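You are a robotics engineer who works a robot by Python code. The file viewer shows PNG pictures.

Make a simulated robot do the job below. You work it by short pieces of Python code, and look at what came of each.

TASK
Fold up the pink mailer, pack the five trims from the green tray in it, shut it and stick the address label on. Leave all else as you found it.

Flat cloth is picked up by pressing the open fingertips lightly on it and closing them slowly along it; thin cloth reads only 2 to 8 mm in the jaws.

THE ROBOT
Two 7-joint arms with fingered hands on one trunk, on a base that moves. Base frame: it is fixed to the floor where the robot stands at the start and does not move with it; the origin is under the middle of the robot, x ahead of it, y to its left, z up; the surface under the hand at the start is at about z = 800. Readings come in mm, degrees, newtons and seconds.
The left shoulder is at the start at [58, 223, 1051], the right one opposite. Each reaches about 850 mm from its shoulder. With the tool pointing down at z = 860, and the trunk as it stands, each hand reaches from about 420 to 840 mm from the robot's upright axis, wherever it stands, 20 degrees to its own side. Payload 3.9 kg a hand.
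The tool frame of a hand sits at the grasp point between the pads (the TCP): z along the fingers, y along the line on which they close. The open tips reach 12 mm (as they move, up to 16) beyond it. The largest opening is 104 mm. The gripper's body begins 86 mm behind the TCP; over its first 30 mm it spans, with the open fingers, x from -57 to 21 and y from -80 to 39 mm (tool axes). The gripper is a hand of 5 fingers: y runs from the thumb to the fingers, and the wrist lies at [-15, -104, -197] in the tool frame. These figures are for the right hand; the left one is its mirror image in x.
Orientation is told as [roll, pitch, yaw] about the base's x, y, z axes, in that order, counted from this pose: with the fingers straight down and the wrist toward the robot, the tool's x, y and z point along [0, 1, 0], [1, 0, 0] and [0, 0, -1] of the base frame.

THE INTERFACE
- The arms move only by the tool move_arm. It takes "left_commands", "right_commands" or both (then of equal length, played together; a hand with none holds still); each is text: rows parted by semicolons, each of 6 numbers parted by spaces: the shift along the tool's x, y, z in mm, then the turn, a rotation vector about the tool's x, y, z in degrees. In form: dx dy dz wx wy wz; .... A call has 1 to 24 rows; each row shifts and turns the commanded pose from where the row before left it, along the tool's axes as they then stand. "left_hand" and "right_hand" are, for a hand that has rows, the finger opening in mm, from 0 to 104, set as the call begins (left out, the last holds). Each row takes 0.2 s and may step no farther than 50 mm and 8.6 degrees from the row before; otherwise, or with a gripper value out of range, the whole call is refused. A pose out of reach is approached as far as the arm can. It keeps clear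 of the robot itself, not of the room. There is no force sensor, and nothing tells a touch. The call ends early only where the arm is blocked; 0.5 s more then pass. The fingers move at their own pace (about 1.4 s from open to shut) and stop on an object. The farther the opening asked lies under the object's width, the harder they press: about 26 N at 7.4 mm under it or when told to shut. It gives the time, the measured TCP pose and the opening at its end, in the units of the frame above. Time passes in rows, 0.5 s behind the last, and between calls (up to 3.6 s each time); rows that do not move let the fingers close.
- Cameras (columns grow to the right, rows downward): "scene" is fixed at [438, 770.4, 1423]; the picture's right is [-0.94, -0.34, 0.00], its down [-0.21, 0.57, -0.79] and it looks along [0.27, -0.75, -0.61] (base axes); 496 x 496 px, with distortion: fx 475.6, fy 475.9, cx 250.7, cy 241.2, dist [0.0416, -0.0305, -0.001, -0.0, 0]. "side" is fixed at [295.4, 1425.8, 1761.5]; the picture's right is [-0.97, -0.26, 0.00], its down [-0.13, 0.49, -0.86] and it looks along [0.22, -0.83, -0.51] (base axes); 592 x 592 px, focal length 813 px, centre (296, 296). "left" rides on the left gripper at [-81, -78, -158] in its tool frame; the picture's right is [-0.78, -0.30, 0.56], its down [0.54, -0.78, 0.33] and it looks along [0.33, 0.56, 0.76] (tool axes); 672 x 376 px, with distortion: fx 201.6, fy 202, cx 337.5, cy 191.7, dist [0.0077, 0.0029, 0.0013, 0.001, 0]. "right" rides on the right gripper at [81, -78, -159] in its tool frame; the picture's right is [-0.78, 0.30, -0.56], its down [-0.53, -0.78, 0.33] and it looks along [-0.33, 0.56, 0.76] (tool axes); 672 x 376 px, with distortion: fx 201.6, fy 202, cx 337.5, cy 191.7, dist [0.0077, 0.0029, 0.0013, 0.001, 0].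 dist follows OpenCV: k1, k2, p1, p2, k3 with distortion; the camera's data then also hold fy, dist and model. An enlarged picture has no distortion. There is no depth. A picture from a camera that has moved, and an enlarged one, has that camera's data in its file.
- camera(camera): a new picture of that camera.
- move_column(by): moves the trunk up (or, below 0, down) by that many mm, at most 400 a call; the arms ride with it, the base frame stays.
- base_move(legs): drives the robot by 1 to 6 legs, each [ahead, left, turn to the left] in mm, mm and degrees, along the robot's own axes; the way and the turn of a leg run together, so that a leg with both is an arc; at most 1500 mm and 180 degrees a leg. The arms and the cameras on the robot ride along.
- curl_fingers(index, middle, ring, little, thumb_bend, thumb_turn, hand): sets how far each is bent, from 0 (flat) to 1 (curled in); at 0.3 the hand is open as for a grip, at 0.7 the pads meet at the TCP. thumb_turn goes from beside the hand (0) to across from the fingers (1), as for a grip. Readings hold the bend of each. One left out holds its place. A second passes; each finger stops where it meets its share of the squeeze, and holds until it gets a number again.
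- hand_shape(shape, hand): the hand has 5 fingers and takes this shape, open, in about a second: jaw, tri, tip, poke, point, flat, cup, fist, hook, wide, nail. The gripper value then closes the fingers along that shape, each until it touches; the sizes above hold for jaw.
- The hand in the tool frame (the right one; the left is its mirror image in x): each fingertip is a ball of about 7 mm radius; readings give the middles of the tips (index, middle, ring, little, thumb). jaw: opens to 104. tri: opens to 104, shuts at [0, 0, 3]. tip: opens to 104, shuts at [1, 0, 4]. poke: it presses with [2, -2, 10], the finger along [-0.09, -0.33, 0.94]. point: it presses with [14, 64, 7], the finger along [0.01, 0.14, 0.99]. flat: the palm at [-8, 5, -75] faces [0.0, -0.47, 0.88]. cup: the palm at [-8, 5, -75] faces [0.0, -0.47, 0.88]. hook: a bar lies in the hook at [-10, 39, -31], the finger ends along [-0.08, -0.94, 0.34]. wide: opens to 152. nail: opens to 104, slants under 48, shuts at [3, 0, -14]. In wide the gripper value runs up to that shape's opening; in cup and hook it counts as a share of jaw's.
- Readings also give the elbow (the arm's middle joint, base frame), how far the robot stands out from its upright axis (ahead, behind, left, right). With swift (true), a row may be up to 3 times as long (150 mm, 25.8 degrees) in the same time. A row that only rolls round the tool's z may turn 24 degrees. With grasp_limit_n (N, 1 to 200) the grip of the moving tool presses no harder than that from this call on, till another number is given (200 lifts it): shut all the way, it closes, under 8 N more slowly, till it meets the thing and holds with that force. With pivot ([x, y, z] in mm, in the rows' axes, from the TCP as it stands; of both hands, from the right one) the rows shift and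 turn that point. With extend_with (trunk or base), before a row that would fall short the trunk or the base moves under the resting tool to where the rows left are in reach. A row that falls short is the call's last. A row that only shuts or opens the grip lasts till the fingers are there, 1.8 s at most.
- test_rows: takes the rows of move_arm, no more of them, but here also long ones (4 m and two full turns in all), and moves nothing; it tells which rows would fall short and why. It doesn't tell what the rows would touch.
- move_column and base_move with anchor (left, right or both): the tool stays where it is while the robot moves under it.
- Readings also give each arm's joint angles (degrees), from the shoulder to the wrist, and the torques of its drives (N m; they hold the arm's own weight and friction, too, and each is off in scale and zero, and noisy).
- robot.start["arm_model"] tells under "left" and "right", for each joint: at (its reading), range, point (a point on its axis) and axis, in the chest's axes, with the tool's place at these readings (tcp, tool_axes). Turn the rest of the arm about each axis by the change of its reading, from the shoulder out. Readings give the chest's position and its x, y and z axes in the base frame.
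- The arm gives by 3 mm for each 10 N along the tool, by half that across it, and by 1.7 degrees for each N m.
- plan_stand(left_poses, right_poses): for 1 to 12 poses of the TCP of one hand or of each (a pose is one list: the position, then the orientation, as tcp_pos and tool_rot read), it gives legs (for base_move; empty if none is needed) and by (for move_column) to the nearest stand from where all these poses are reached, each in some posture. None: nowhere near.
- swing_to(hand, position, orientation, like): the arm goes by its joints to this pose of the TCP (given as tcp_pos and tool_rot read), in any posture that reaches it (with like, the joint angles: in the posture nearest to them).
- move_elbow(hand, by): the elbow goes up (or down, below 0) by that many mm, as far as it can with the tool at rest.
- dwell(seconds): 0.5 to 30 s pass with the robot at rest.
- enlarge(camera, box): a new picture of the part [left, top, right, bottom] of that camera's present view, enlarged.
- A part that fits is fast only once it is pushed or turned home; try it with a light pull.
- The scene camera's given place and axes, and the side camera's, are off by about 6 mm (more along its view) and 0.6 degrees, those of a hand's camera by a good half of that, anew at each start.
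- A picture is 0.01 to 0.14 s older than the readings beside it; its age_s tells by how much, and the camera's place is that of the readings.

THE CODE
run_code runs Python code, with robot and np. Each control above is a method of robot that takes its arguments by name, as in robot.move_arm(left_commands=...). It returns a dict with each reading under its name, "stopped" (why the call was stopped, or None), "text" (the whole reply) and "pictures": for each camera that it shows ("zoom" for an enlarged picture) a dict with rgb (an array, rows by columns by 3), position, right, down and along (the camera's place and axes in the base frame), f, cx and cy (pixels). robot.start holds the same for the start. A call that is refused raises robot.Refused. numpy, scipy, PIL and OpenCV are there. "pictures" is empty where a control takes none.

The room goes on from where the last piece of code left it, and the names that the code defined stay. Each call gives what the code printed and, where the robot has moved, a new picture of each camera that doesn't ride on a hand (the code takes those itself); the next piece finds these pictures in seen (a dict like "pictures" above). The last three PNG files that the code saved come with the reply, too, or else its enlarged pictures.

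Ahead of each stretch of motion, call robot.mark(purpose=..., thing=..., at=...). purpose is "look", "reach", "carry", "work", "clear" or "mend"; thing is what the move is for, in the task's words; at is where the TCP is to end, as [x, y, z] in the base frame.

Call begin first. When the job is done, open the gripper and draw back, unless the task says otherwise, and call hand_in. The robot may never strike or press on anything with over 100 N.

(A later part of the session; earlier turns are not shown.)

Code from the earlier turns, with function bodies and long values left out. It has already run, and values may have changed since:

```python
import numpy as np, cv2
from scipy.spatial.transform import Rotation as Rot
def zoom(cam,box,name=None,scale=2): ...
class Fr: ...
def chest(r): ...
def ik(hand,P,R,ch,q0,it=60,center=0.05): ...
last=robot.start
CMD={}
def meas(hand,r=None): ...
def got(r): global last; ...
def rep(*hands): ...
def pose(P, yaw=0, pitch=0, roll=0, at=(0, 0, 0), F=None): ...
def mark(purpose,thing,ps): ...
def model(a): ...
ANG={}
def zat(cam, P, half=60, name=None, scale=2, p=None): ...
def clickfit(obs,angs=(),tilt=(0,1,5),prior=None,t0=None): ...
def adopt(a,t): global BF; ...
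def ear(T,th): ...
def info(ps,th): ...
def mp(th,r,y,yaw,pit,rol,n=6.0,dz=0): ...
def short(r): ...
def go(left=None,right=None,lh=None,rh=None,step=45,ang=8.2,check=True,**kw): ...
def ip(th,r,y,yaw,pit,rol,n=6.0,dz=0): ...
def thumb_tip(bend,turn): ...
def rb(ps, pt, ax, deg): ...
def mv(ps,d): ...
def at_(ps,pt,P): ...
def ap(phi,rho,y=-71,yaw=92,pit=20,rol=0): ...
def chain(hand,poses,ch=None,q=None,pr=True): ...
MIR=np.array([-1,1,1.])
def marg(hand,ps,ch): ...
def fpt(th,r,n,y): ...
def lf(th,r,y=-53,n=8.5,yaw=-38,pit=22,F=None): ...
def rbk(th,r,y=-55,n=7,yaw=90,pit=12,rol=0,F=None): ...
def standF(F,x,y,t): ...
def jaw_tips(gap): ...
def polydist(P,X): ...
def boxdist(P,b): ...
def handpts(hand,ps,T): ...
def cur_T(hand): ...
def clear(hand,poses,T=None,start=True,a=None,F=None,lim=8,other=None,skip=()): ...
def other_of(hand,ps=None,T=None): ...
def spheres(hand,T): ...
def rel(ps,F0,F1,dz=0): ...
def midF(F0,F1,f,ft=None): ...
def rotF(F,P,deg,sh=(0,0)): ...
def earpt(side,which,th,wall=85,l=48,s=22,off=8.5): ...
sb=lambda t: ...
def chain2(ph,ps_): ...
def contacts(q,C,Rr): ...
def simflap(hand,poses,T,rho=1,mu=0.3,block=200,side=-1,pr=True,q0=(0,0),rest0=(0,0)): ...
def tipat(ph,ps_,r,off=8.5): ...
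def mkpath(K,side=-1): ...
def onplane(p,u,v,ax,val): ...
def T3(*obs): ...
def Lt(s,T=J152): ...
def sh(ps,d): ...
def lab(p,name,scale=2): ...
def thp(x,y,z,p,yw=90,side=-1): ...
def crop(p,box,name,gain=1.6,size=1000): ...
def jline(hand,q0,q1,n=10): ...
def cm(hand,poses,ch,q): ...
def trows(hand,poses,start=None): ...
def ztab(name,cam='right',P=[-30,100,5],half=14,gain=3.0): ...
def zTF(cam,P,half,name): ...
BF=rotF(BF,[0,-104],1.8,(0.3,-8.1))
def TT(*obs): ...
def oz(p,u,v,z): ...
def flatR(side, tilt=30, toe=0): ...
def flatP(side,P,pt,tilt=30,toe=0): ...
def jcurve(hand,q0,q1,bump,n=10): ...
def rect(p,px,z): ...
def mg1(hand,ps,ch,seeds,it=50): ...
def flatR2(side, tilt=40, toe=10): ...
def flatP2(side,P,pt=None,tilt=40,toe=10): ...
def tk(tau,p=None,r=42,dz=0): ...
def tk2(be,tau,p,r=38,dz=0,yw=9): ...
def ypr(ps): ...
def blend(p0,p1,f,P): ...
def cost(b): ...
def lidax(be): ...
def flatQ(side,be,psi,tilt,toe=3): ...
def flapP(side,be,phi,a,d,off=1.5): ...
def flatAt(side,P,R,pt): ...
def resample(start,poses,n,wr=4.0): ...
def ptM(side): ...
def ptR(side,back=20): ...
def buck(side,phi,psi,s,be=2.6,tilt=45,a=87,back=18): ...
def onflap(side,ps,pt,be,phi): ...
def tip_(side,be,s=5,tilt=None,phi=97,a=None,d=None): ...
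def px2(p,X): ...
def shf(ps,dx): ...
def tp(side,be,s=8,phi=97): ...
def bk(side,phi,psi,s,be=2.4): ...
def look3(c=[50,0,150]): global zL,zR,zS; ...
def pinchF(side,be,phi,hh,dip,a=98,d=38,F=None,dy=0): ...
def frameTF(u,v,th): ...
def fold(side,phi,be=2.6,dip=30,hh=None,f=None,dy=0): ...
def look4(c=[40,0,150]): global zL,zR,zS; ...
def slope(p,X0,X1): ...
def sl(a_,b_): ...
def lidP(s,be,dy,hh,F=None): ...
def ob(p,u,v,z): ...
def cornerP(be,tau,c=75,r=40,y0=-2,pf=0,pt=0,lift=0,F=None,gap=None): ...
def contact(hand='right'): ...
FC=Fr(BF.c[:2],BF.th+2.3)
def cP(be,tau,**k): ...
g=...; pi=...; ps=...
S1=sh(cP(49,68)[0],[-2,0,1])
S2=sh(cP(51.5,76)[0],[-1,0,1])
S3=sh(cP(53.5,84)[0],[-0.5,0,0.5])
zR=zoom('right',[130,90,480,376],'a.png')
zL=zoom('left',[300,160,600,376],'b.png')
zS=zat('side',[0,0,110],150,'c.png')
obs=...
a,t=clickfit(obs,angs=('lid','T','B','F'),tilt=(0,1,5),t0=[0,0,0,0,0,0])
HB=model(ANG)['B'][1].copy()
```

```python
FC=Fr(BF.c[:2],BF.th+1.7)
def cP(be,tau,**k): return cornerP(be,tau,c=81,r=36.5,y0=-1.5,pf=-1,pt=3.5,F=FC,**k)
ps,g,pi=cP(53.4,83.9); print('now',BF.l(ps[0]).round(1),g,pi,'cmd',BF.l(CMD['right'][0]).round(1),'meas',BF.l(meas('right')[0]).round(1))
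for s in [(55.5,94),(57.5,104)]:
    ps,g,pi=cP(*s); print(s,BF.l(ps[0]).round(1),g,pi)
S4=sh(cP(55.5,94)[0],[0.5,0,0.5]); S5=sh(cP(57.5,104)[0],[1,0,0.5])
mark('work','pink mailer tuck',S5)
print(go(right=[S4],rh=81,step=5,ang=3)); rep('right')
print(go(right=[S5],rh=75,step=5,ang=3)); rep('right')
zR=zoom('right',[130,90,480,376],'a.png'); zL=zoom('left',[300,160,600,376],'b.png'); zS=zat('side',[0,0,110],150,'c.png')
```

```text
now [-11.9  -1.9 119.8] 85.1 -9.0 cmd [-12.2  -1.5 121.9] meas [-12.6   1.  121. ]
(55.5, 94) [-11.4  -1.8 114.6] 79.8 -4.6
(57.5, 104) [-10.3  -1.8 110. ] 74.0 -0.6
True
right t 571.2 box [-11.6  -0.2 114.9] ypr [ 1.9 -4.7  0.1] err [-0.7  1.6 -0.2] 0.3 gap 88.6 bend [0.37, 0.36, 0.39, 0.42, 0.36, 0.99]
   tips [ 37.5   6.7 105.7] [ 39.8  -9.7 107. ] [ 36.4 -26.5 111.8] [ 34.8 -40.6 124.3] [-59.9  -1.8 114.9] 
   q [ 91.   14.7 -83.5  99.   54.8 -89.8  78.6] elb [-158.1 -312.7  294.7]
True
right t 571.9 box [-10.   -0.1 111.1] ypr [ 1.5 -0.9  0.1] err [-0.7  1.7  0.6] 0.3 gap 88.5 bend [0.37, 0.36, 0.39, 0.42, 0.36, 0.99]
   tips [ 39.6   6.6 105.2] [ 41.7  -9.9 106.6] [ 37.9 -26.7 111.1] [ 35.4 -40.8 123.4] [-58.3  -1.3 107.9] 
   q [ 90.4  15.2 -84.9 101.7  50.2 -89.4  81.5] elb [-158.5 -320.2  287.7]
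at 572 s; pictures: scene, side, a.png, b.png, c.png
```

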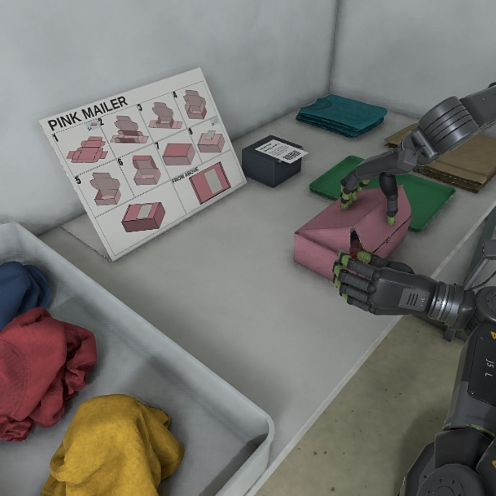

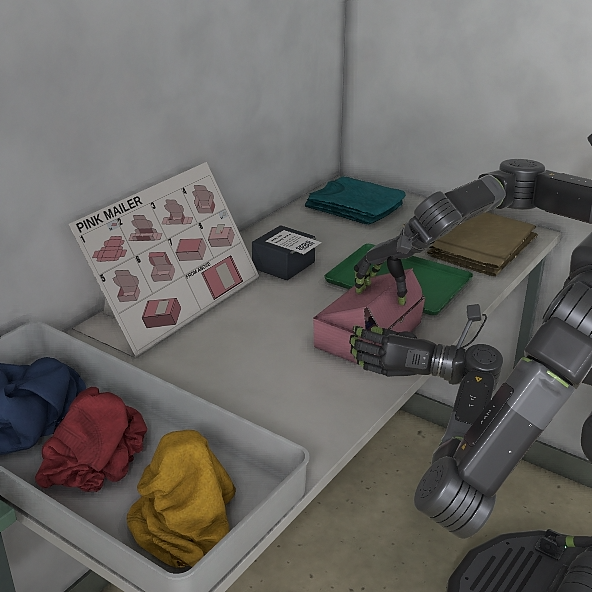

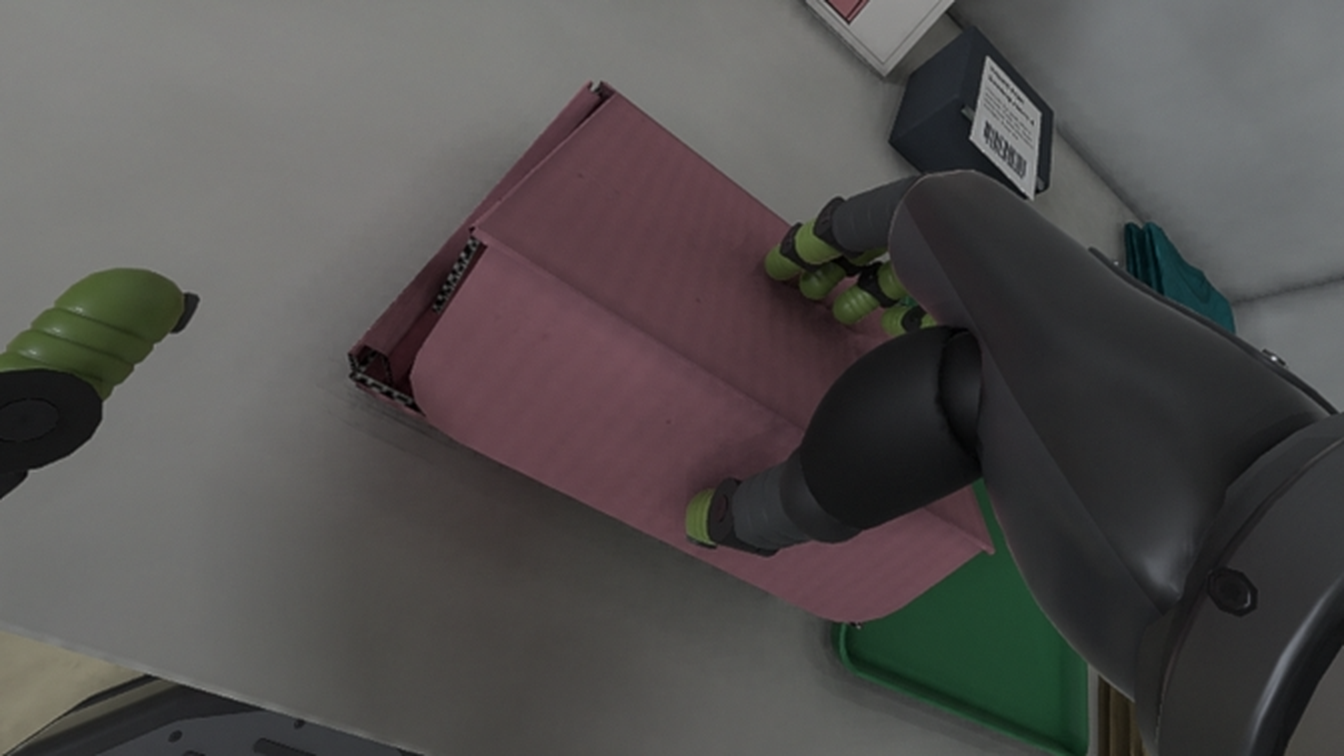

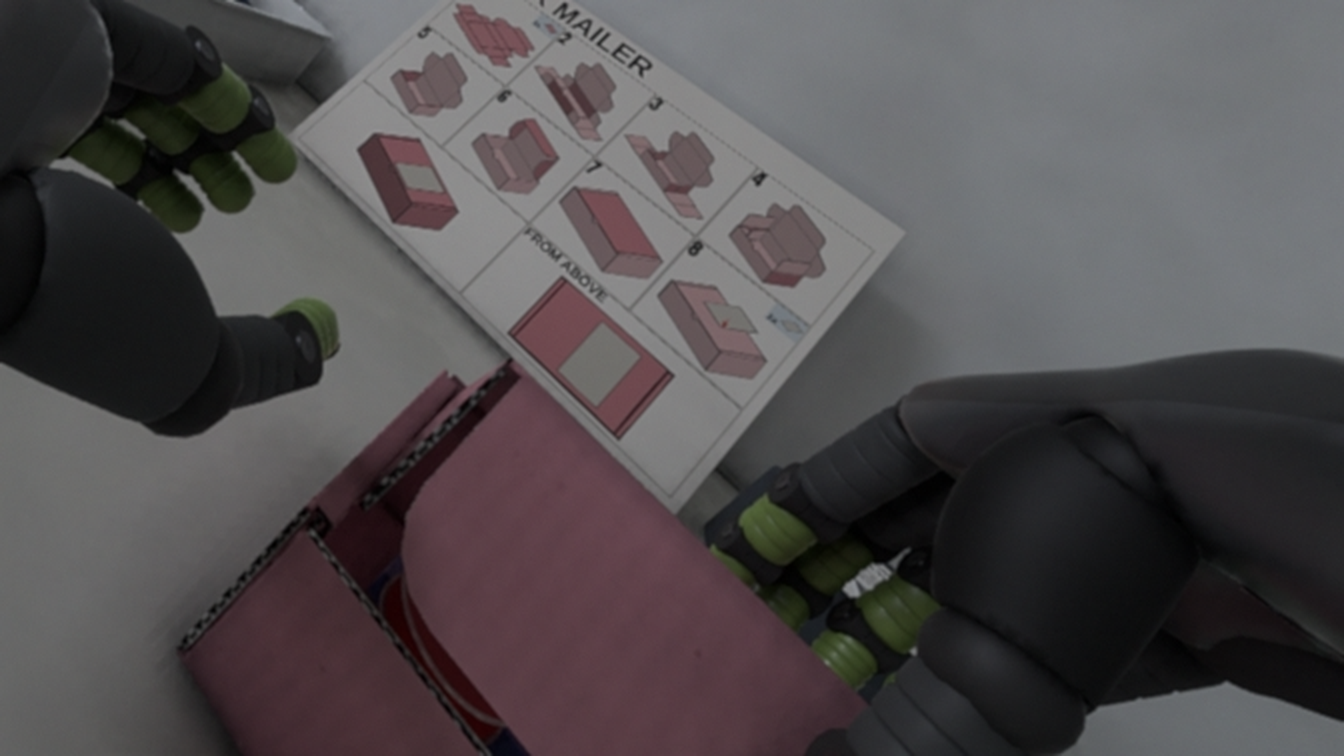

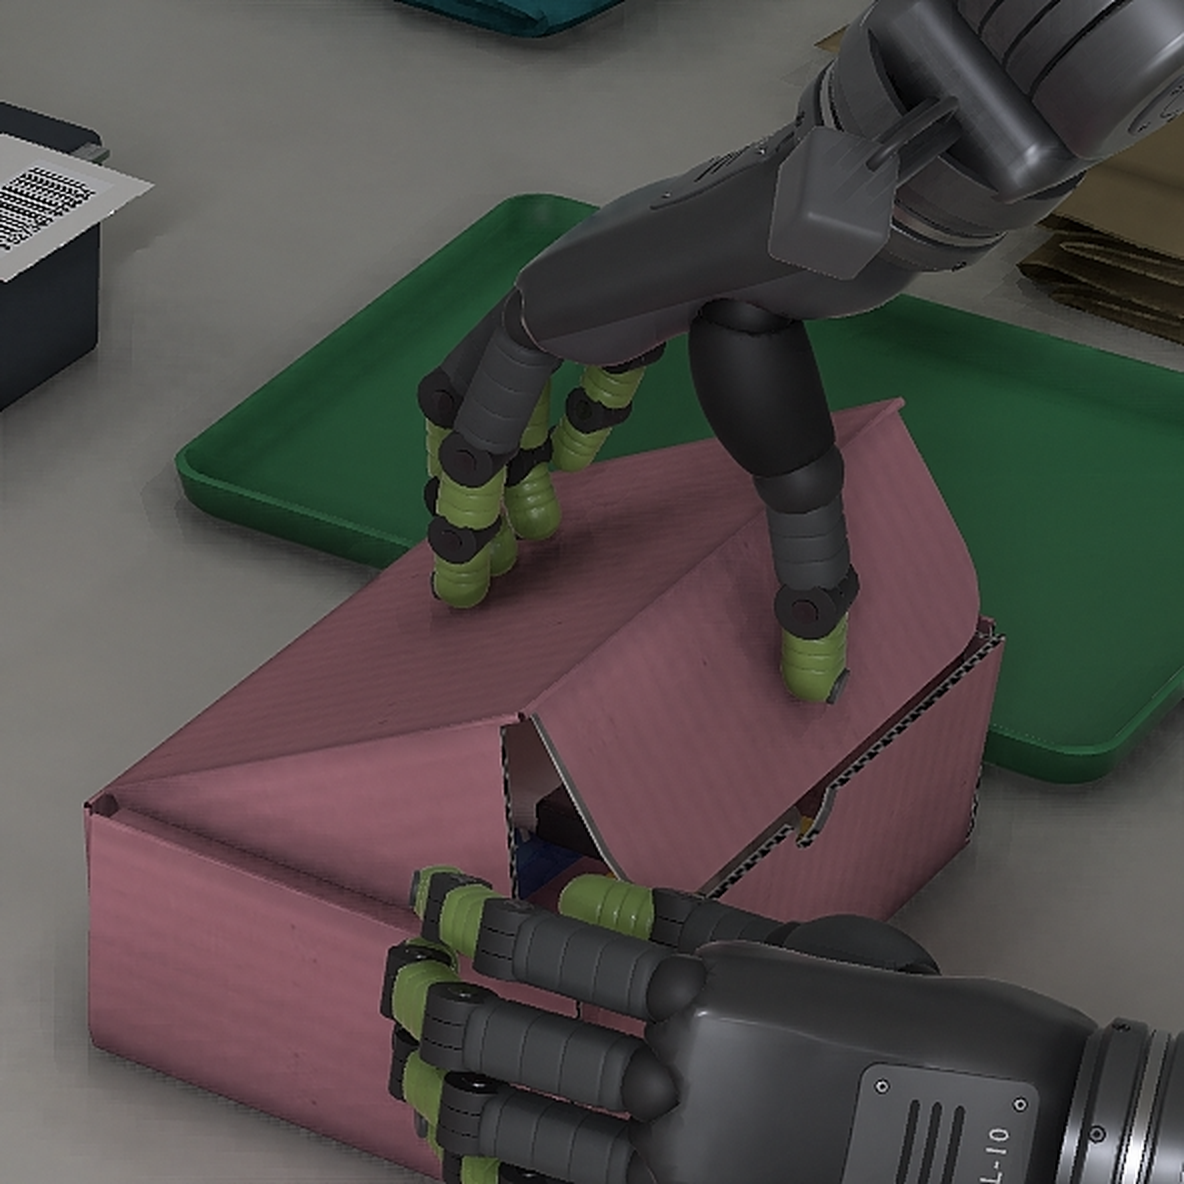

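```python
obs=[(zR,472,229,'lid',2),(zR,993,552,'lid',1),(zR,616,93,'lid',3),(zR,604,82,'B',2),(zR,352,377,'F',5),(zR,412,372,'T',6),(zS,521,717,'lid',2),(zS,902,402,'lid',1),(zS,88,805,'B',2),(zS,1003,638,'F',1),(zS,805,843,'F',3),(zS,93,1042,'oL',3),(zS,977,632,'T',3),(zL,513,362,'lid',2),(zL,308,528,'F',5),(zL,181,650,'F',6)]
a,t=clickfit(obs,angs=('lid','T','B','F'),tilt=(0,1,5),t0=[10,0,0,0,0,0])
adopt(a,t); HB=model(ANG)['B'][1].copy(); HB[1]=0; contact()
print(sl((533,715),(627,880)),[(tau,round(slope(zS,model(dict(ANG,T=tau))['T'][7],model(dict(ANG,T=tau))['T'][6]),1)) for tau in (78,82,86,90)])
print(model(ANG)['F'][[1,3]]); print(last['text'][-900:])
zCard=zoom('left',[408,215,456,265],'a.png')
```

```text
pose [11.   0.5  0.   0.   0.  -0.7] {'lid': 65.8, 'T': 81.2, 'B': 84.9, 'F': 85.6} resid [1.  2.4 2.5 2.7 0.2 3.3 4.5 1.4 1.6 2.1 2.3 2.2 2.1 2.5 4.8 7.5]
BF [504.6 -44.  799. ] -21.5 TF [486.9 139.3   0. ]
be 60.7 tau 81.2 fingers c,off [(np.float64(75.8), np.float64(8.9)), (np.float64(77.1), np.float64(11.2)), (np.float64(71.8), np.float64(13.4))] thumb r,off 37.8 5.1 tuck tip [-80.2   0.   85.7]
60.32996618433945 [(78, np.float64(57.9)), (82, np.float64(60.9)), (86, np.float64(64.0)), (90, np.float64(67.1))]
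[[ -73.6 -104.    68.8]
 [ -72.9    0.    58.8]]
.8, -60.4, -93.1, 152.3]
left_joint torques: [4.63, 6.07, 2.13, 4.76, -1.18, 0.15, -0.01]
left_elbow: [285.8, 480.7, 877.4]
right_tcp_pos: [484.7, -37.0, 910.1]
right_tool_rot: [0.1, 0.9, -19.3]
right_finger_gap: 88.5
right_shape: jaw
right_bend: [0.37, 0.36, 0.39, 0.42, 0.36, 0.99]
right_fingertips: [[5.3, 49.9, 5.1], [-11.2, 51.5, 3.7], [-27.9, 47.2, -0.8], [-41.9, 44.1, -13.1], [0.0, -48.2, 4.0]]
right_joint angles: [90.4, 15.2, -84.9, 101.7, 50.2, -89.4, 81.5]
right_joint torques: [16.29, 0.08, 5.55, -0.76, -0.59, 0.16, -0.06]
right_elbow: [232.1, -283.4, 1086.7]
right joints allow a turn about the tool's z of: [120.0, -170.0]
trunk travel left (down, up): [-230.0, 161.0]
robot x, y, heading: [14.2, 123.8, -22.5]
stands out: [574.0, 403.0, 510.0, 344.0]
chest position: [11.1, 125.6, 1115.5]
chest axes: [[0.9195, -0.3817, -0.0938], [0.3833, 0.9236, -0.0008], [0.0869, -0.0352, 0.9956]]
at 572 s; pictures: a.png
```

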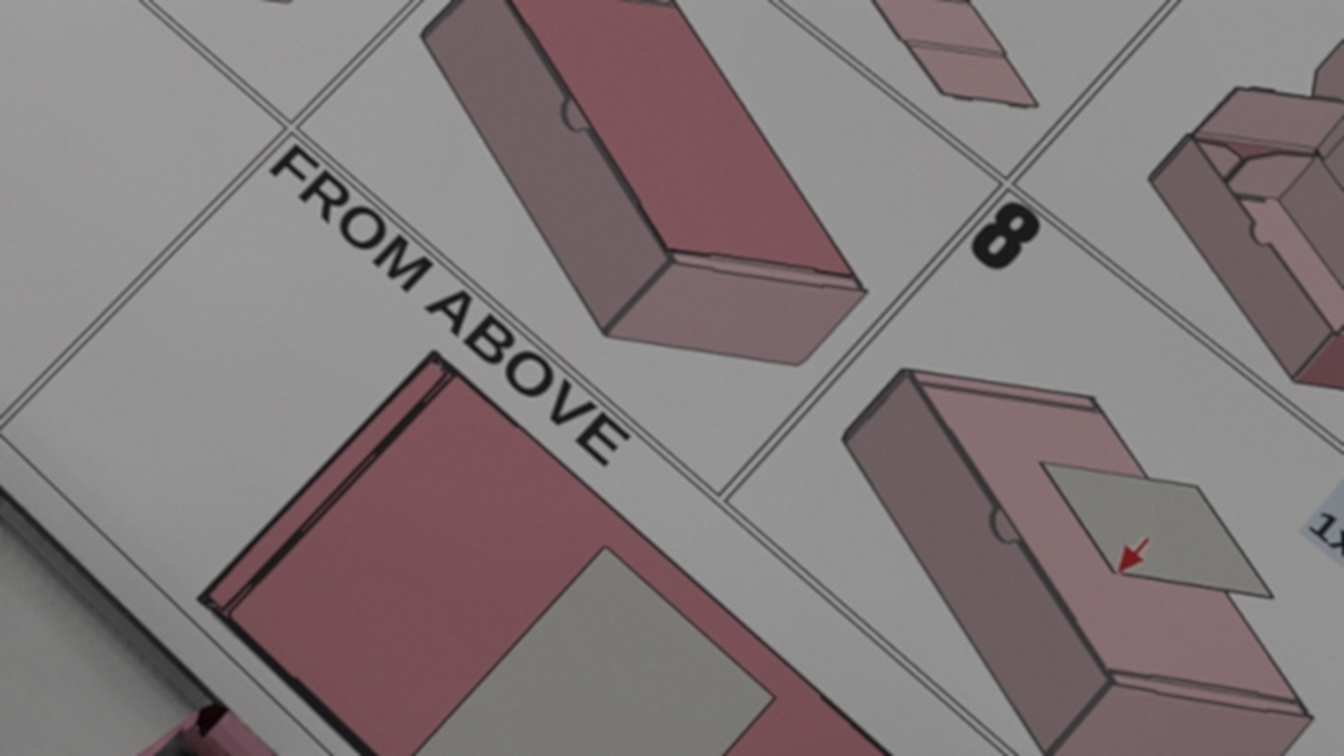

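```python
r=got(robot.curl_fingers(thumb_bend=0.48,hand='right')); print(r['stopped']); rep('right')
zR=zoom('right',[130,90,480,376],'a.png'); zL=zoom('left',[300,160,600,376],'b.png'); zS=zat('side',[0,0,110],150,'c.png')
```

```text
None
right t 572.9 box [-20.4  -1.1 110.8] ypr [ 2.2 -0.7  0.1] err [-0.1  1.5  0.3] 0.2 gap 81.3 bend [0.37, 0.36, 0.39, 0.42, 0.43, 0.99]
   tips [ 29.9   7.3 106.5] [ 31.5 -10.3 106.5] [ 27.9 -27.1 111. ] [ 27.1 -41.  124.6] [-66.9  -3.2 109. ] 
   q [ 90.3  15.2 -85.  101.7  50.  -89.3  81.6] elb [-166.4 -317.8  287.3]
at 573 s; pictures: scene, side, a.png, b.png, c.png
```

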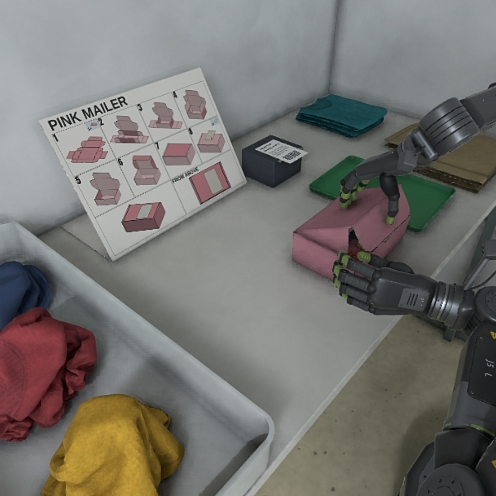

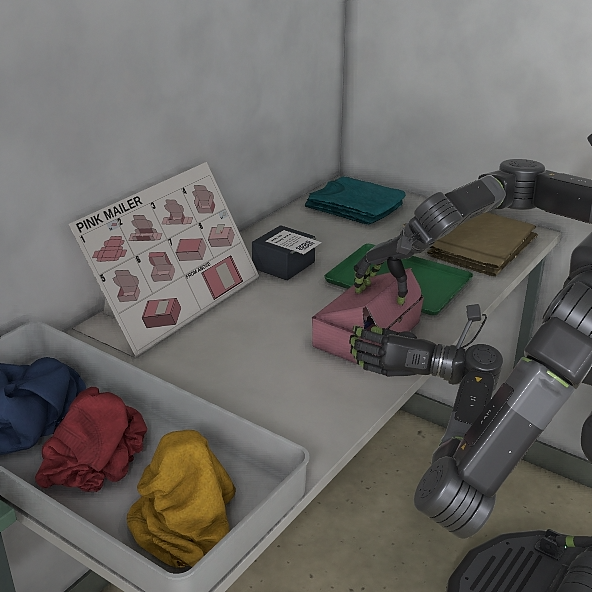

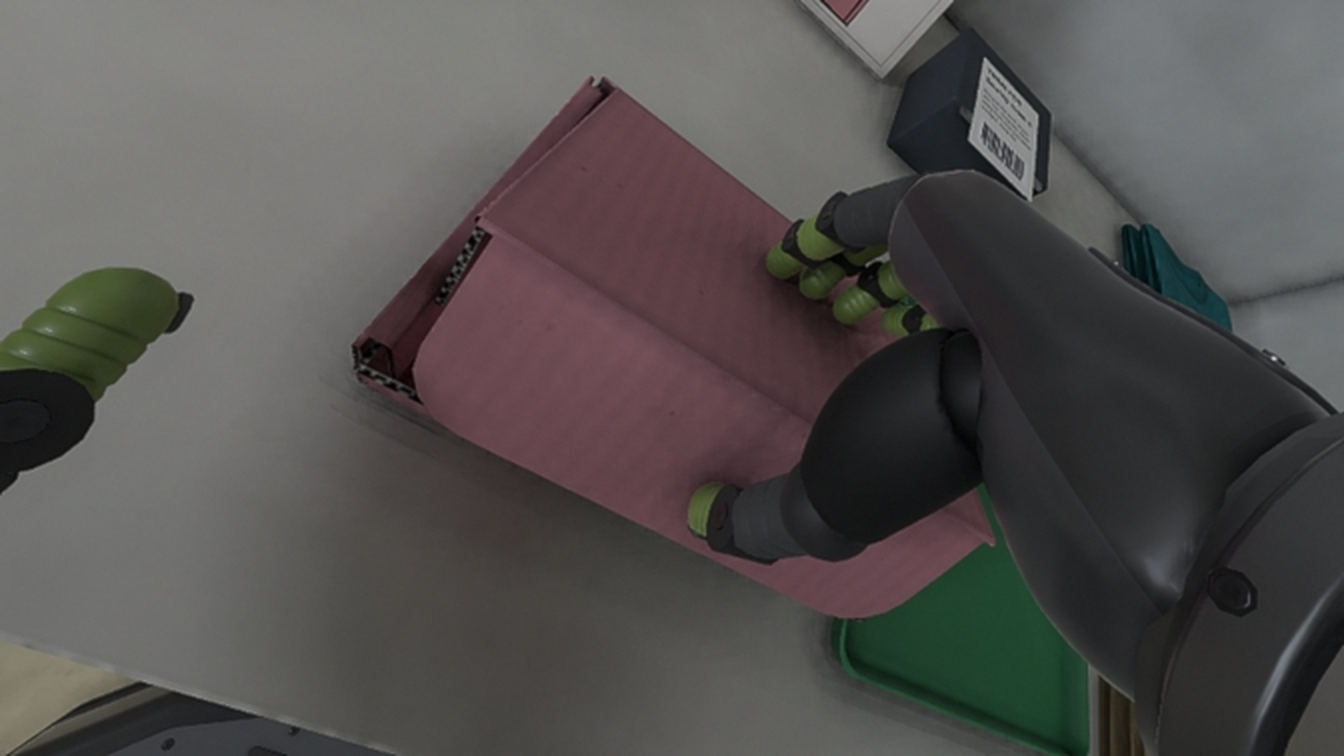

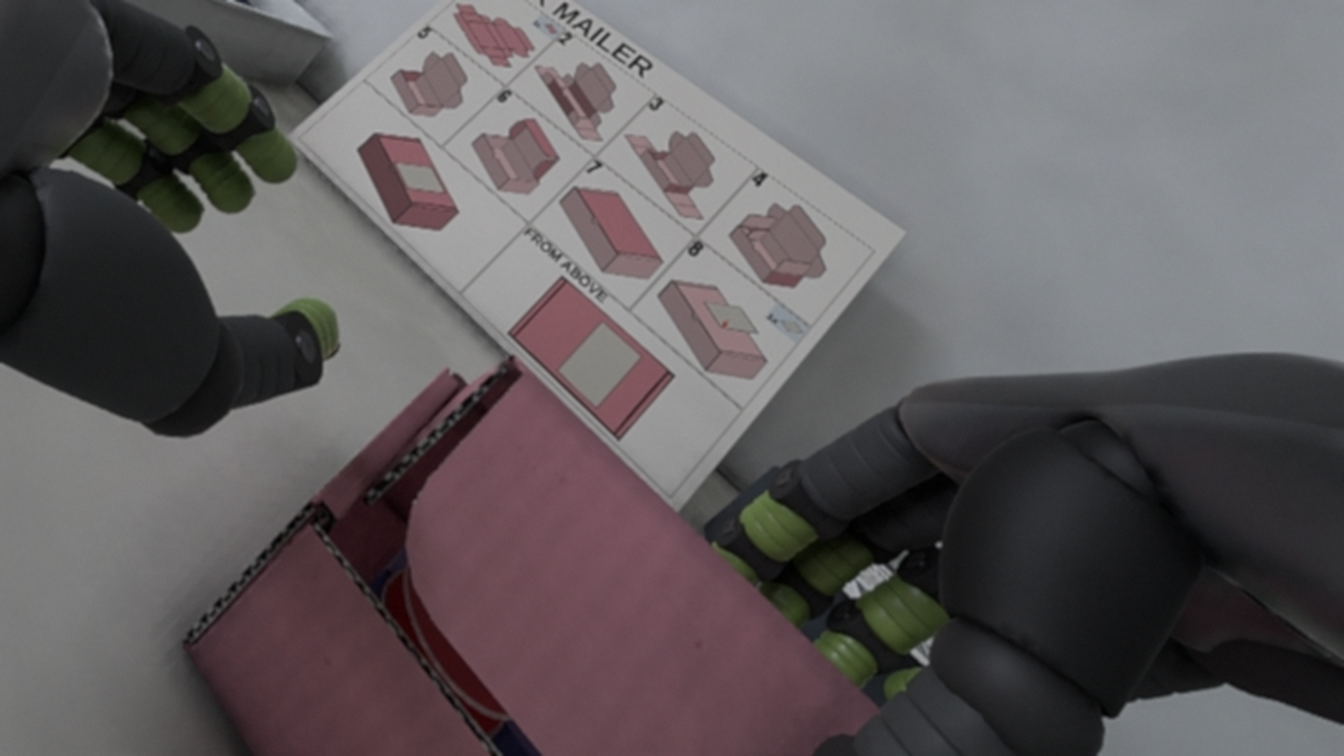

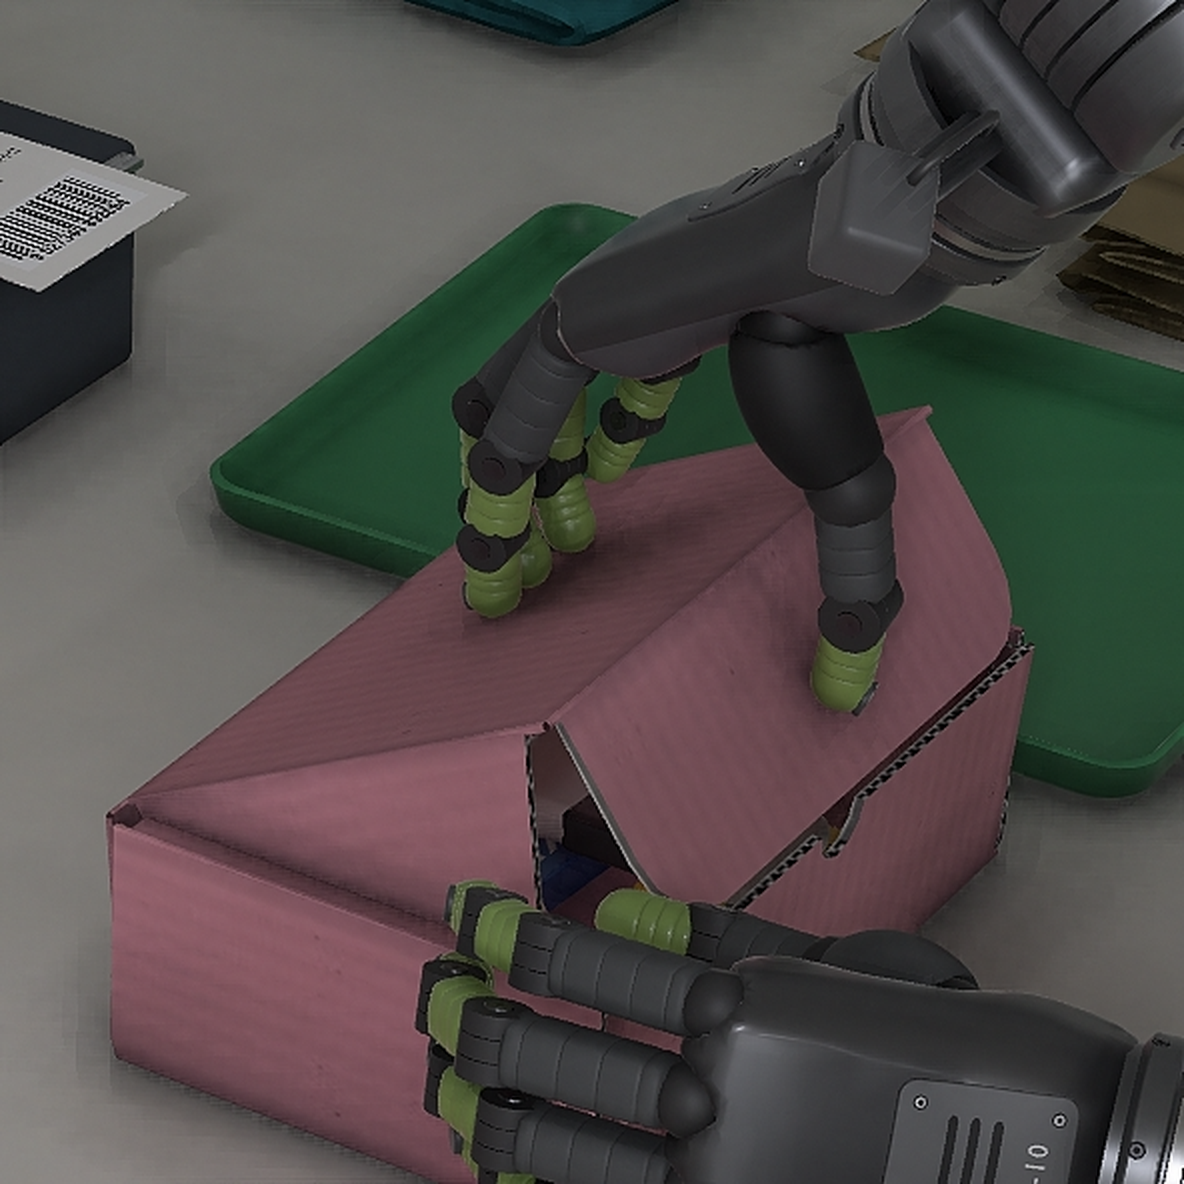

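```python
obs=[(zR,478,218,'lid',2),(zR,996,544,'lid',1),(zR,618,89,'lid',3),(zR,605,78,'B',2),(zR,357,373,'F',5),(zR,415,366,'T',6),(zS,546,727,'lid',2),(zS,929,409,'lid',1),(zS,110,817,'B',2),(zS,1031,647,'F',1),(zS,832,853,'F',3),(zS,116,1055,'oL',3),(zL,514,358,'lid',2),(zL,313,523,'F',5),(zL,187,643,'F',6)]
a,t=clickfit(obs,angs=('lid','T','B','F'),tilt=(0,1,5),t0=[3,0,0,0,0,0]); a['T']=81.5
adopt(a,t); HB=model(ANG)['B'][1].copy(); HB[1]=0; contact()
TL=jaw_tips(55)*MIR
oR=other_of('right'); oR2=other_of('right',sh(meas('right'),[20,0,-9]))
for yaw,pitch,roll in [(-90,15,0),(-90,15,15),(-90,15,-15),(-95,15,-15),(-85,15,-15),(-85,15,15)]:
    ps=pose([83,-22,56],yaw,pitch,roll,at=TL[0]); print(yaw,pitch,roll,BF.l(ps[0]+TL@ps[1].T).round().tolist())
    clear('left',[ps],T=55,start=None,lim=25,other=oR2)
    for q0 in ([60,30,-70,80,20,-70,0],[60,30,-70,80,-160,70,-170],[60,30,-70,80,160,70,170]): chain('left',[ps],q=np.array(q0,float))
```

```text
pose [ 3.5 -0.6  0.   0.   0.   0.5] {'lid': 65.8, 'T': 83.5, 'B': 85.4, 'F': 84.8} resid [0.3 0.6 1.3 1.6 1.3 2.1 2.3 0.6 0.3 1.3 1.1 1.6 4.8 6.8 9.4]
BF [507.6 -45.8 799. ] -21.0 TF [490.4 138.7   0. ]
be 61.2 tau 81.5 fingers c,off [(np.float64(74.0), np.float64(9.7)), (np.float64(75.2), np.float64(10.4)), (np.float64(69.8), np.float64(12.5))] thumb r,off 36.1 6.8 tuck tip [-80.6   0.   84.3]
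-90 15 0 [[83.0, -22.0, 56.0], [100.0, -21.0, 56.0], [116.0, -21.0, 61.0], [132.0, -17.0, 75.0], [89.0, 48.0, 39.0]]
  l 0 [89. 14. 51.] {'B': (-1, 'index'), 'lid': (-1, 'index'), 'other': (9, 'index')}
l tcp [89. 14. 51.] wrist [104. 165. 215.] elb [-180.  269.  197.] [ 72.  15. -51.  47. 100. -76. -71.] e 0.0 mg 38
l tcp [89. 14. 51.] wrist [104. 165. 215.] elb [-158.  196.  251.] [  82.    3.  -46.   13.  -82.   80. -172.] e 156.2 mg 0
l tcp [89. 14. 51.] wrist [104. 165. 215.] elb [-176.   87.  284.] [ 91. -23. 103.  47. 130.  97.  66.] e 13.9 mg 0
-90 15 15 [[83.0, -22.0, 56.0], [99.0, -20.0, 61.0], [114.0, -19.0, 69.0], [125.0, -14.0, 86.0], [88.0, 48.0, 41.0]]
  l 0 [88. 14. 53.] {'B': (-6, 'thumb'), 'lid': (-5, 'thumb'), 'T': (25, 'cam'), 'dL': (23, 'cam'), 'other': (-6, 'index')}
l tcp [88. 14. 53.] wrist [ 51. 165. 213.] elb [-206.  320.  174.] [ 66.  25. -54.  69.  94. -60. -66.] e 0.0 mg 48
l tcp [88. 14. 53.] wrist [ 51. 165. 213.] elb [-191.  286.  181.] [  68.   18.  -47.   58.  -89.   65. -172.] e 132.1 mg 0
l tcp [88. 14. 53.] wrist [ 51. 165. 213.] elb [-197.   86.  199.] [ 72. -23.  67.  75. 163. 106.  64.] e 158.3 mg 0
-90 15 -15 [[83.0, -22.0, 56.0], [100.0, -22.0, 52.0], [116.0, -23.0, 52.0], [135.0, -20.0, 62.0], [89.0, 47.0, 38.0]]
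  l 0 [90. 13. 50.] {'B': (2, 'index'), 'lid': (3, 'index'), 'other': (22, 'index')}
l tcp [90. 13. 50.] wrist [155. 162. 203.] elb [-157.  173.  267.] [ 85.  -2. -49.   2. 101. -93. -85.] e 16.0 mg 0
l tcp [90. 13. 50.] wrist [155. 162. 203.] elb [-158.  158.  279.] [  87.   -4.  -48.    2.  -79.   90. -172.] e 184.4 mg 0
l tcp [90. 13. 50.] wrist [155. 162. 203.] elb [-162.  150.  260.] [ 86. -12.  93.  20. 139. 100.  87.] e 18.4 mg 11
-95 15 -15 [[83.0, -22.0, 56.0], [100.0, -24.0, 52.0], [116.0, -26.0, 52.0], [135.0, -25.0, 62.0], [95.0, 46.0, 38.0]]
  l 0 [93. 13. 50.] {'B': (2, 'index'), 'lid': (2, 'index'), 'other': (23, 'index')}
l tcp [93. 13. 50.] wrist [171. 155. 203.] elb [-157.  170.  268.] [ 85.  -2. -51.   2. 102. -96. -88.] e 30.9 mg 0
l tcp [93. 13. 50.] wrist [171. 155. 203.] elb [-159.  143.  291.] [  89.   -7.  -49.    2.  -80.   94. -172.] e 214.2 mg 0
l tcp [93. 13. 50.] wrist [171. 155. 203.] elb [-164.  137.  257.] [ 85. -14.  85.  23. 146. 104.  84.] e 31.3 mg 9
-85 15 -15 [[83.0, -22.0, 56.0], [100.0, -21.0, 52.0], [116.0, -20.0, 52.0], [135.0, -16.0, 62.0], [83.0, 48.0, 38.0]]
  l 0 [87. 14. 50.] {'B': (2, 'index'), 'lid': (3, 'index'), 'other': (21, 'index')}
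l tcp [87. 14. 50.] wrist [139. 168. 203.] elb [-159.  196.  246.] [ 81.   2. -45.  12.  98. -88. -78.] e 0.0 mg 10
l tcp [87. 14. 50.] wrist [139. 168. 203.] elb [-158.  180.  260.] [  84.   -0.  -47.   11.  -81.   87. -172.] e 163.4 mg 0
l tcp [87. 14. 50.] wrist [139. 168. 203.] elb [-159.  172.  259.] [ 87.  -8. 105.  13. 128.  93.  91.] e 0.0 mg 11
-85 15 15 [[83.0, -22.0, 56.0], [99.0, -18.0, 61.0], [113.0, -16.0, 69.0], [124.0, -10.0, 86.0], [82.0, 48.0, 41.0]]
  l 0 [84. 14. 53.] {'B': (-10, 'thumb'), 'lid': (-9, 'thumb'), 'T': (17, 'cam'), 'dL': (17, 'cam'), 'other': (-9, 'index')}
l tcp [84. 14. 53.] wrist [ 35. 161. 213.] elb [-213.  331.  171.] [ 65.  27. -55.  74.  90. -55. -58.] e 0.0 mg 50
l tcp [84. 14. 53.] wrist [ 35. 161. 213.] elb [-200.  312.  180.] [  68.   23.  -53.   67.  -89.   58. -172.] e 115.6 mg 0
l tcp [84. 14. 53.] wrist [ 35. 161. 213.] elb [-208.   85.  174.] [ 67. -23.  60.  81. 164. 106.  70.] e 191.2 mg 0
at 573 s; pictures: none, as the robot has not moved
```

```python
BS=pose([83,-22,56],-85,15,-7,at=TL[0]); print(BF.l(BS[0]+TL@BS[1].T).round().tolist())
clear('left',[BS],T=55,start=None,lim=25,other=oR2)
BS1=sh(BS,[12,4,4]); BS2=rb(sh(BS,[14,70,70]),np.zeros(3),[0,1,0],-6)
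qn=np.array(last['left_joint angles'])
q2,e,mg,_=ik('left',*BS2,chest(last),np.array([70,20,-55,60,95,-72,-65.]),it=60,center=0.03); print(q2.round(),e,mg)
best_=None
for bump in ([0,0,0,0,0,0,0],[-8,0,5,0,0,15,0],[-15,0,10,-10,0,20,0]):
    P_=jcurve('left',qn,q2,bump,8); print(bump,[BF.l(p[0]).round().tolist() for p in P_])
    clear('left',P_,T=55,lim=30,other=oR)
```

```text
[[83.0, -22.0, 56.0], [100.0, -20.0, 54.0], [116.0, -19.0, 57.0], [133.0, -14.0, 69.0], [83.0, 48.0, 39.0]]
  l 0 [86. 14. 51.] {'B': (-2, 'thumb'), 'lid': (-1, 'thumb'), 'other': (13, 'index')}
[ 77.  22. -48.  48. 102. -83. -67.] 2.983640781605856e-13 32.11734013933183
[0, 0, 0, 0, 0, 0, 0] [[-31.0, 173.0, 40.0], [0.0, 193.0, -26.0], [13.0, 207.0, -64.0], [19.0, 206.0, -75.0], [27.0, 190.0, -59.0], [43.0, 161.0, -22.0], [68.0, 123.0, 37.0], [100.0, 84.0, 121.0]]
  l 0 [-31. 173.  40.] {'F': (24, 'thumb'), 'eFL': (24, 'thumb'), 'oL': (21, 'thumb'), 'iL': (27, 'thumb'), 'table': (14, 'thumb')}
  l 1 [  0. 193. -26.] {'oL': (24, 'palm'), 'table': (-29, 'thumb'), 'T': (-5, 'cam'), 'F': (11, 'cam'), 'eFL': (26, 'palm'), 'iL': (29, 'cam')}
  l 2 [ 13. 207. -64.] {'F': (-13, 'cam'), 'T': (-25, 'cam'), 'eFL': (-3, 'cam'), 'oL': (-2, 'cam'), 'iL': (-5, 'cam'), 'table': (-32, 'thumb'), 'dL': (6, 'cam')}
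  l 3 [ 19. 206. -75.] {'F': (-3, 'cam'), 'T': (5, 'cam'), 'eFL': (-3, 'cam'), 'dL': (-6, 'cam'), 'oL': (-2, 'cam'), 'iL': (-6, 'cam'), 'table': (-31, 'thumb'), 'lid': (10, 'wrist'), 'eBL': (26, 'cam')}
  l 4 [ 27. 190. -59.] {'F': (17, 'cam'), 'lid': (-12, 'cam'), 'T': (5, 'cam'), 'eFL': (3, 'cam'), 'eBL': (27, 'cam'), 'dL': (-17, 'cam'), 'oL': (6, 'cam'), 'iL': (0, 'cam'), 'table': (-31, 'thumb')}
  l 5 [ 43. 161. -22.] {'lid': (-24, 'cam'), 'T': (-5, 'cam'), 'eFL': (24, 'cam'), 'dL': (-23, 'cam'), 'oL': (0, 'index'), 'iL': (9, 'index'), 'table': (-30, 'middle'), 'base': (2, 'index'), 'B': (3, 'index'), 'eBL': (3, 'index')}
  l 6 [ 68. 123.  37.] {'base': (-8, 'index'), 'B': (-11, 'index'), 'lid': (-5, 'index'), 'eBL': (-10, 'index'), 'dL': (-4, 'index'), 'oL': (-9, 'index'), 'iL': (-2, 'index'), 'table': (-27, 'middle')}
  l 7 [100.  84. 121.] {'base': (28, 'index'), 'B': (-4, 'index'), 'lid': (0, 'index'), 'eBL': (12, 'index'), 'dL': (17, 'index'), 'oL': (15, 'index'), 'iL': (11, 'index'), 'table': (28, 'middle')}
[-8, 0, 5, 0, 0, 15, 0] [[-34.0, 158.0, 28.0], [-6.0, 167.0, -49.0], [8.0, 175.0, -96.0], [20.0, 174.0, -112.0], [35.0, 162.0, -97.0], [55.0, 141.0, -53.0], [79.0, 113.0, 19.0], [100.0, 84.0, 121.0]]
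  l 0 [-34. 158.  28.] {'F': (17, 'thumb'), 'eFL': (17, 'thumb'), 'oL': (14, 'thumb'), 'iL': (21, 'thumb'), 'base': (17, 'thumb'), 'table': (2, 'thumb')}
  l 1 [ -6. 167. -49.] {'base': (17, 'thumb'), 'F': (19, 'cam'), 'eFL': (19, 'thumb'), 'oL': (16, 'thumb'), 'iL': (23, 'thumb'), 'table': (-30, 'thumb'), 'T': (10, 'cam')}
  l 2 [  8. 175. -96.] {'base': (21, 'palm'), 'F': (-23, 'cam'), 'T': (-5, 'cam'), 'eFL': (5, 'cam'), 'oL': (9, 'cam'), 'iL': (10, 'cam'), 'table': (-39, 'palm'), 'dL': (20, 'cam')}
  l 3 [  20.  174. -112.] {'base': (23, 'cam'), 'F': (-25, 'cam'), 'T': (8, 'cam'), 'eFL': (-10, 'cam'), 'dL': (3, 'cam'), 'oL': (-12, 'cam'), 'iL': (-4, 'cam'), 'table': (-39, 'palm')}
  l 4 [ 35. 162. -97.] {'base': (24, 'palm'), 'F': (-2, 'cam'), 'T': (14, 'cam'), 'eFL': (-10, 'cam'), 'dL': (-21, 'cam'), 'oL': (-8, 'cam'), 'iL': (-14, 'cam'), 'table': (-39, 'palm'), 'eBL': (23, 'cam'), 'lid': (17, 'cam')}
  l 5 [ 55. 141. -53.] {'base': (0, 'index'), 'F': (20, 'cam'), 'B': (1, 'index'), 'lid': (-10, 'cam'), 'T': (6, 'cam'), 'eFL': (-5, 'cam'), 'eBL': (1, 'index'), 'dL': (-25, 'cam'), 'oL': (-5, 'cam'), 'iL': (-7, 'cam'), 'table': (-34, 'thumb')}
  l 6 [ 79. 113.  19.] {'base': (3, 'index'), 'B': (-7, 'index'), 'lid': (-3, 'index'), 'T': (16, 'cam'), 'eBL': (-7, 'index'), 'dL': (-1, 'index'), 'oL': (-6, 'index'), 'iL': (2, 'index'), 'table': (-28, 'middle')}
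  l 7 [100.  84. 121.] {'base': (21, 'index'), 'B': (10, 'index'), 'lid': (10, 'index'), 'eBL': (18, 'index'), 'dL': (15, 'index'), 'oL': (18, 'thumb'), 'iL': (20, 'index'), 'table': (13, 'middle')}
[-15, 0, 10, -10, 0, 20, 0] [[-32.0, 179.0, -7.0], [-13.0, 211.0, -109.0], [-10.0, 232.0, -169.0], [-4.0, 232.0, -188.0], [15.0, 211.0, -169.0], [47.0, 174.0, -111.0], [81.0, 130.0, -14.0], [100.0, 84.0, 121.0]]
  l 0 [-32. 179.  -7.] {'F': (23, 'thumb'), 'eFL': (24, 'thumb'), 'oL': (21, 'thumb'), 'iL': (29, 'thumb'), 'table': (-25, 'thumb')}
  l 1 [ -13.  211. -109.] {'table': (-45, 'wrist'), 'F': (5, 'cam'), 'T': (26, 'cam'), 'eFL': (6, 'cam'), 'oL': (7, 'cam'), 'iL': (12, 'cam'), 'base': (19, 'cam')}
  l 2 [ -10.  232. -169.] {'base': (-18, 'cam'), 'F': (-16, 'cam'), 'eFL': (-16, 'cam'), 'oL': (-19, 'cam'), 'iL': (-10, 'cam'), 'table': (-53, 'wrist')}
  l 3 [  -4.  232. -188.] {'base': (-6, 'cam'), 'F': (-4, 'cam'), 'eFL': (-2, 'cam'), 'oL': (-6, 'cam'), 'iL': (-2, 'cam'), 'table': (-44, 'cam')}
  l 4 [  15.  211. -169.] {'base': (0, 'cam'), 'F': (16, 'cam'), 'eFL': (4, 'cam'), 'oL': (0, 'cam'), 'iL': (7, 'cam'), 'table': (-53, 'wrist'), 'eBL': (18, 'cam'), 'dL': (28, 'cam')}
  l 5 [  47.  174. -111.] {'base': (13, 'cam'), 'eFL': (10, 'cam'), 'eBL': (19, 'cam'), 'dL': (20, 'cam'), 'oL': (7, 'cam'), 'iL': (13, 'cam'), 'table': (-48, 'wrist')}
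  l 6 [ 81. 130. -14.] {'oL': (11, 'index'), 'table': (-39, 'palm'), 'base': (17, 'index'), 'B': (11, 'index'), 'eBL': (11, 'index'), 'iL': (19, 'index'), 'lid': (18, 'index'), 'dL': (20, 'index')}
  l 7 [100.  84. 121.] {'base': (17, 'index'), 'B': (8, 'index'), 'lid': (10, 'index'), 'eBL': (8, 'index'), 'dL': (13, 'index'), 'oL': (9, 'index'), 'iL': (16, 'index'), 'table': (-21, 'middle')}
at 573 s; pictures: none, as the robot has not moved
```

```python
P0=CMD['left']
def tryp(W,n=18,pr=True):
    path=resample(P0,W,n); 
    if pr: chain('left',path)
    return path
M0=pose([10,230,170],5,40,-15)
W=[blend(P0,M0,0.3,[-40,205,140]),blend(P0,M0,0.7,[0,235,160]),M0,pose([60,200,150],-35,28,-8),pose([100,130,115],-70,18,-7),sh(BS,[14,35,35]),BS1]
print(np.degrees(Rot.from_matrix(P0[1].T@M0[1]).magnitude()),np.degrees(Rot.from_matrix(P0[1].T@BS[1]).magnitude()))
path=tryp(W,22)
clear('left',W,T=55,lim=22,other=oR)
r=trows('left',path+[BS])
```

```text
68.4449439831342 142.17472345626658
l tcp [-68. 178. 130.] wrist [-290.  155.  118.] elb [-485.  370.   29.] [  0.  32. -32. 135. -59. -66. 134.] e 0.0 mg 9
l tcp [-53. 192. 135.] wrist [-276.  182.  130.] elb [-511.  334.   12.] [ -5.  24. -18. 136. -49. -51. 116.] e 0.0 mg 8
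l tcp [-38. 206. 141.] wrist [-262.  208.  144.] elb [-504.  334.   12.] [ -4.  24. -11. 135. -36. -46. 102.] e 0.0 mg 9
l tcp [-27. 215. 147.] wrist [-249.  229.  160.] elb [-487.  356.   22.] [ -1.  28.  -8. 135. -25. -46.  91.] e 0.0 mg 9
l tcp [-15. 224. 153.] wrist [-235.  248.  177.] elb [-468.  386.   39.] [  3.  34.  -7. 134. -15. -47.  82.] e 0.0 mg 10
l tcp [ -3. 233. 159.] wrist [-221.  266.  196.] elb [-449.  417.   64.] [  7.  41.  -7. 133.  -6. -47.  76.] e 0.0 mg 11
l tcp [  3. 233. 163.] wrist [-210.  274.  215.] elb [-430.  442.   91.] [ 11.  47.  -9. 132.   2. -49.  70.] e 0.0 mg 12
l tcp [  8. 231. 168.] wrist [-200.  277.  235.] elb [-412.  463.  121.] [ 18.  53. -13. 131.   9. -51.  64.] e 0.0 mg 13
l tcp [ 15. 227. 168.] wrist [-185.  286.  248.] elb [-398.  478.  150.] [ 24.  58. -18. 128.  18. -48.  58.] e 0.0 mg 16
l tcp [ 26. 221. 164.] wrist [-161.  303.  254.] elb [-388.  489.  177.] [ 31.  62. -24. 123.  31. -40.  49.] e 0.0 mg 21
l tcp [ 36. 214. 159.] wrist [-134.  318.  260.] elb [-374.  495.  201.] [ 41.  65. -34. 116.  47. -34.  35.] e 0.0 mg 28
l tcp [ 47. 208. 155.] wrist [-104.  329.  265.] elb [-355.  493.  217.] [ 51.  65. -43. 109.  68. -32.  15.] e 0.0 mg 35
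l tcp [ 58. 201. 151.] wrist [-71. 338. 271.] elb [-332.  481.  213.] [ 55.  61. -45. 101.  86. -37.  -6.] e 0.0 mg 43
l tcp [ 67. 187. 144.] wrist [-40. 336. 271.] elb [-308.  459.  197.] [ 56.  54. -41.  94.  93. -46. -19.] e 0.0 mg 50
l tcp [ 76. 173. 136.] wrist [-10. 329. 271.] elb [-281.  432.  184.] [ 58.  47. -38.  86.  96. -56. -29.] e 0.0 mg 58
l tcp [ 84. 158. 129.] wrist [ 22. 319. 270.] elb [-255.  403.  180.] [ 61.  41. -37.  77.  97. -65. -38.] e 0.0 mg 50
l tcp [ 93. 143. 121.] wrist [ 55. 306. 268.] elb [-229.  374.  187.] [ 65.  35. -38.  67.  98. -72. -46.] e 0.0 mg 43
l tcp [100. 126. 113.] wrist [ 85. 288. 266.] elb [-206.  345.  200.] [ 70.  29. -40.  57.  99. -78. -54.] e 0.0 mg 37
l tcp [100.  98. 103.] wrist [100. 258. 259.] elb [-192.  320.  206.] [ 72.  24. -43.  51.  99. -80. -59.] e 0.0 mg 35
l tcp [100.  71.  93.] wrist [115. 227. 251.] elb [-179.  291.  215.] [ 75.  19. -45.  44.  99. -82. -64.] e 0.0 mg 33
l tcp [100.  43.  80.] wrist [126. 197. 240.] elb [-170.  260.  222.] [ 76.  14. -46.  37.  99. -84. -69.] e 0.0 mg 31
l tcp [98. 18. 55.] wrist [124. 171. 215.] elb [-171.  242.  211.] [ 75.  11. -46.  35.  97. -81. -70.] e 0.0 mg 33
  l 0 [-40. 205. 140.] {}
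  l 1 [  0. 235. 160.] {}
  l 2 [ 10. 230. 170.] {}
  l 3 [ 60. 200. 150.] {}
  l 4 [100. 130. 115.] {}
  l 5 [100.  49.  86.] {'B': (14, 'thumb'), 'eBL': (16, 'thumb'), 'oL': (18, 'thumb'), 'lid': (14, 'thumb'), 'dL': (16, 'thumb'), 'iL': (22, 'thumb')}
  l 6 [98. 18. 55.] {'B': (10, 'thumb'), 'lid': (10, 'thumb'), 'dL': (21, 'thumb')}
every row is in reach
left fingertips at the last pose, as now bent (base frame): [[580.0, -85.0, 853.0], [596.0, -90.0, 851.0], [612.0, -95.0, 854.0], [628.0, -99.0, 864.0], [599.0, -41.0, 841.0]]
at 573 s; pictures: scene, side
```

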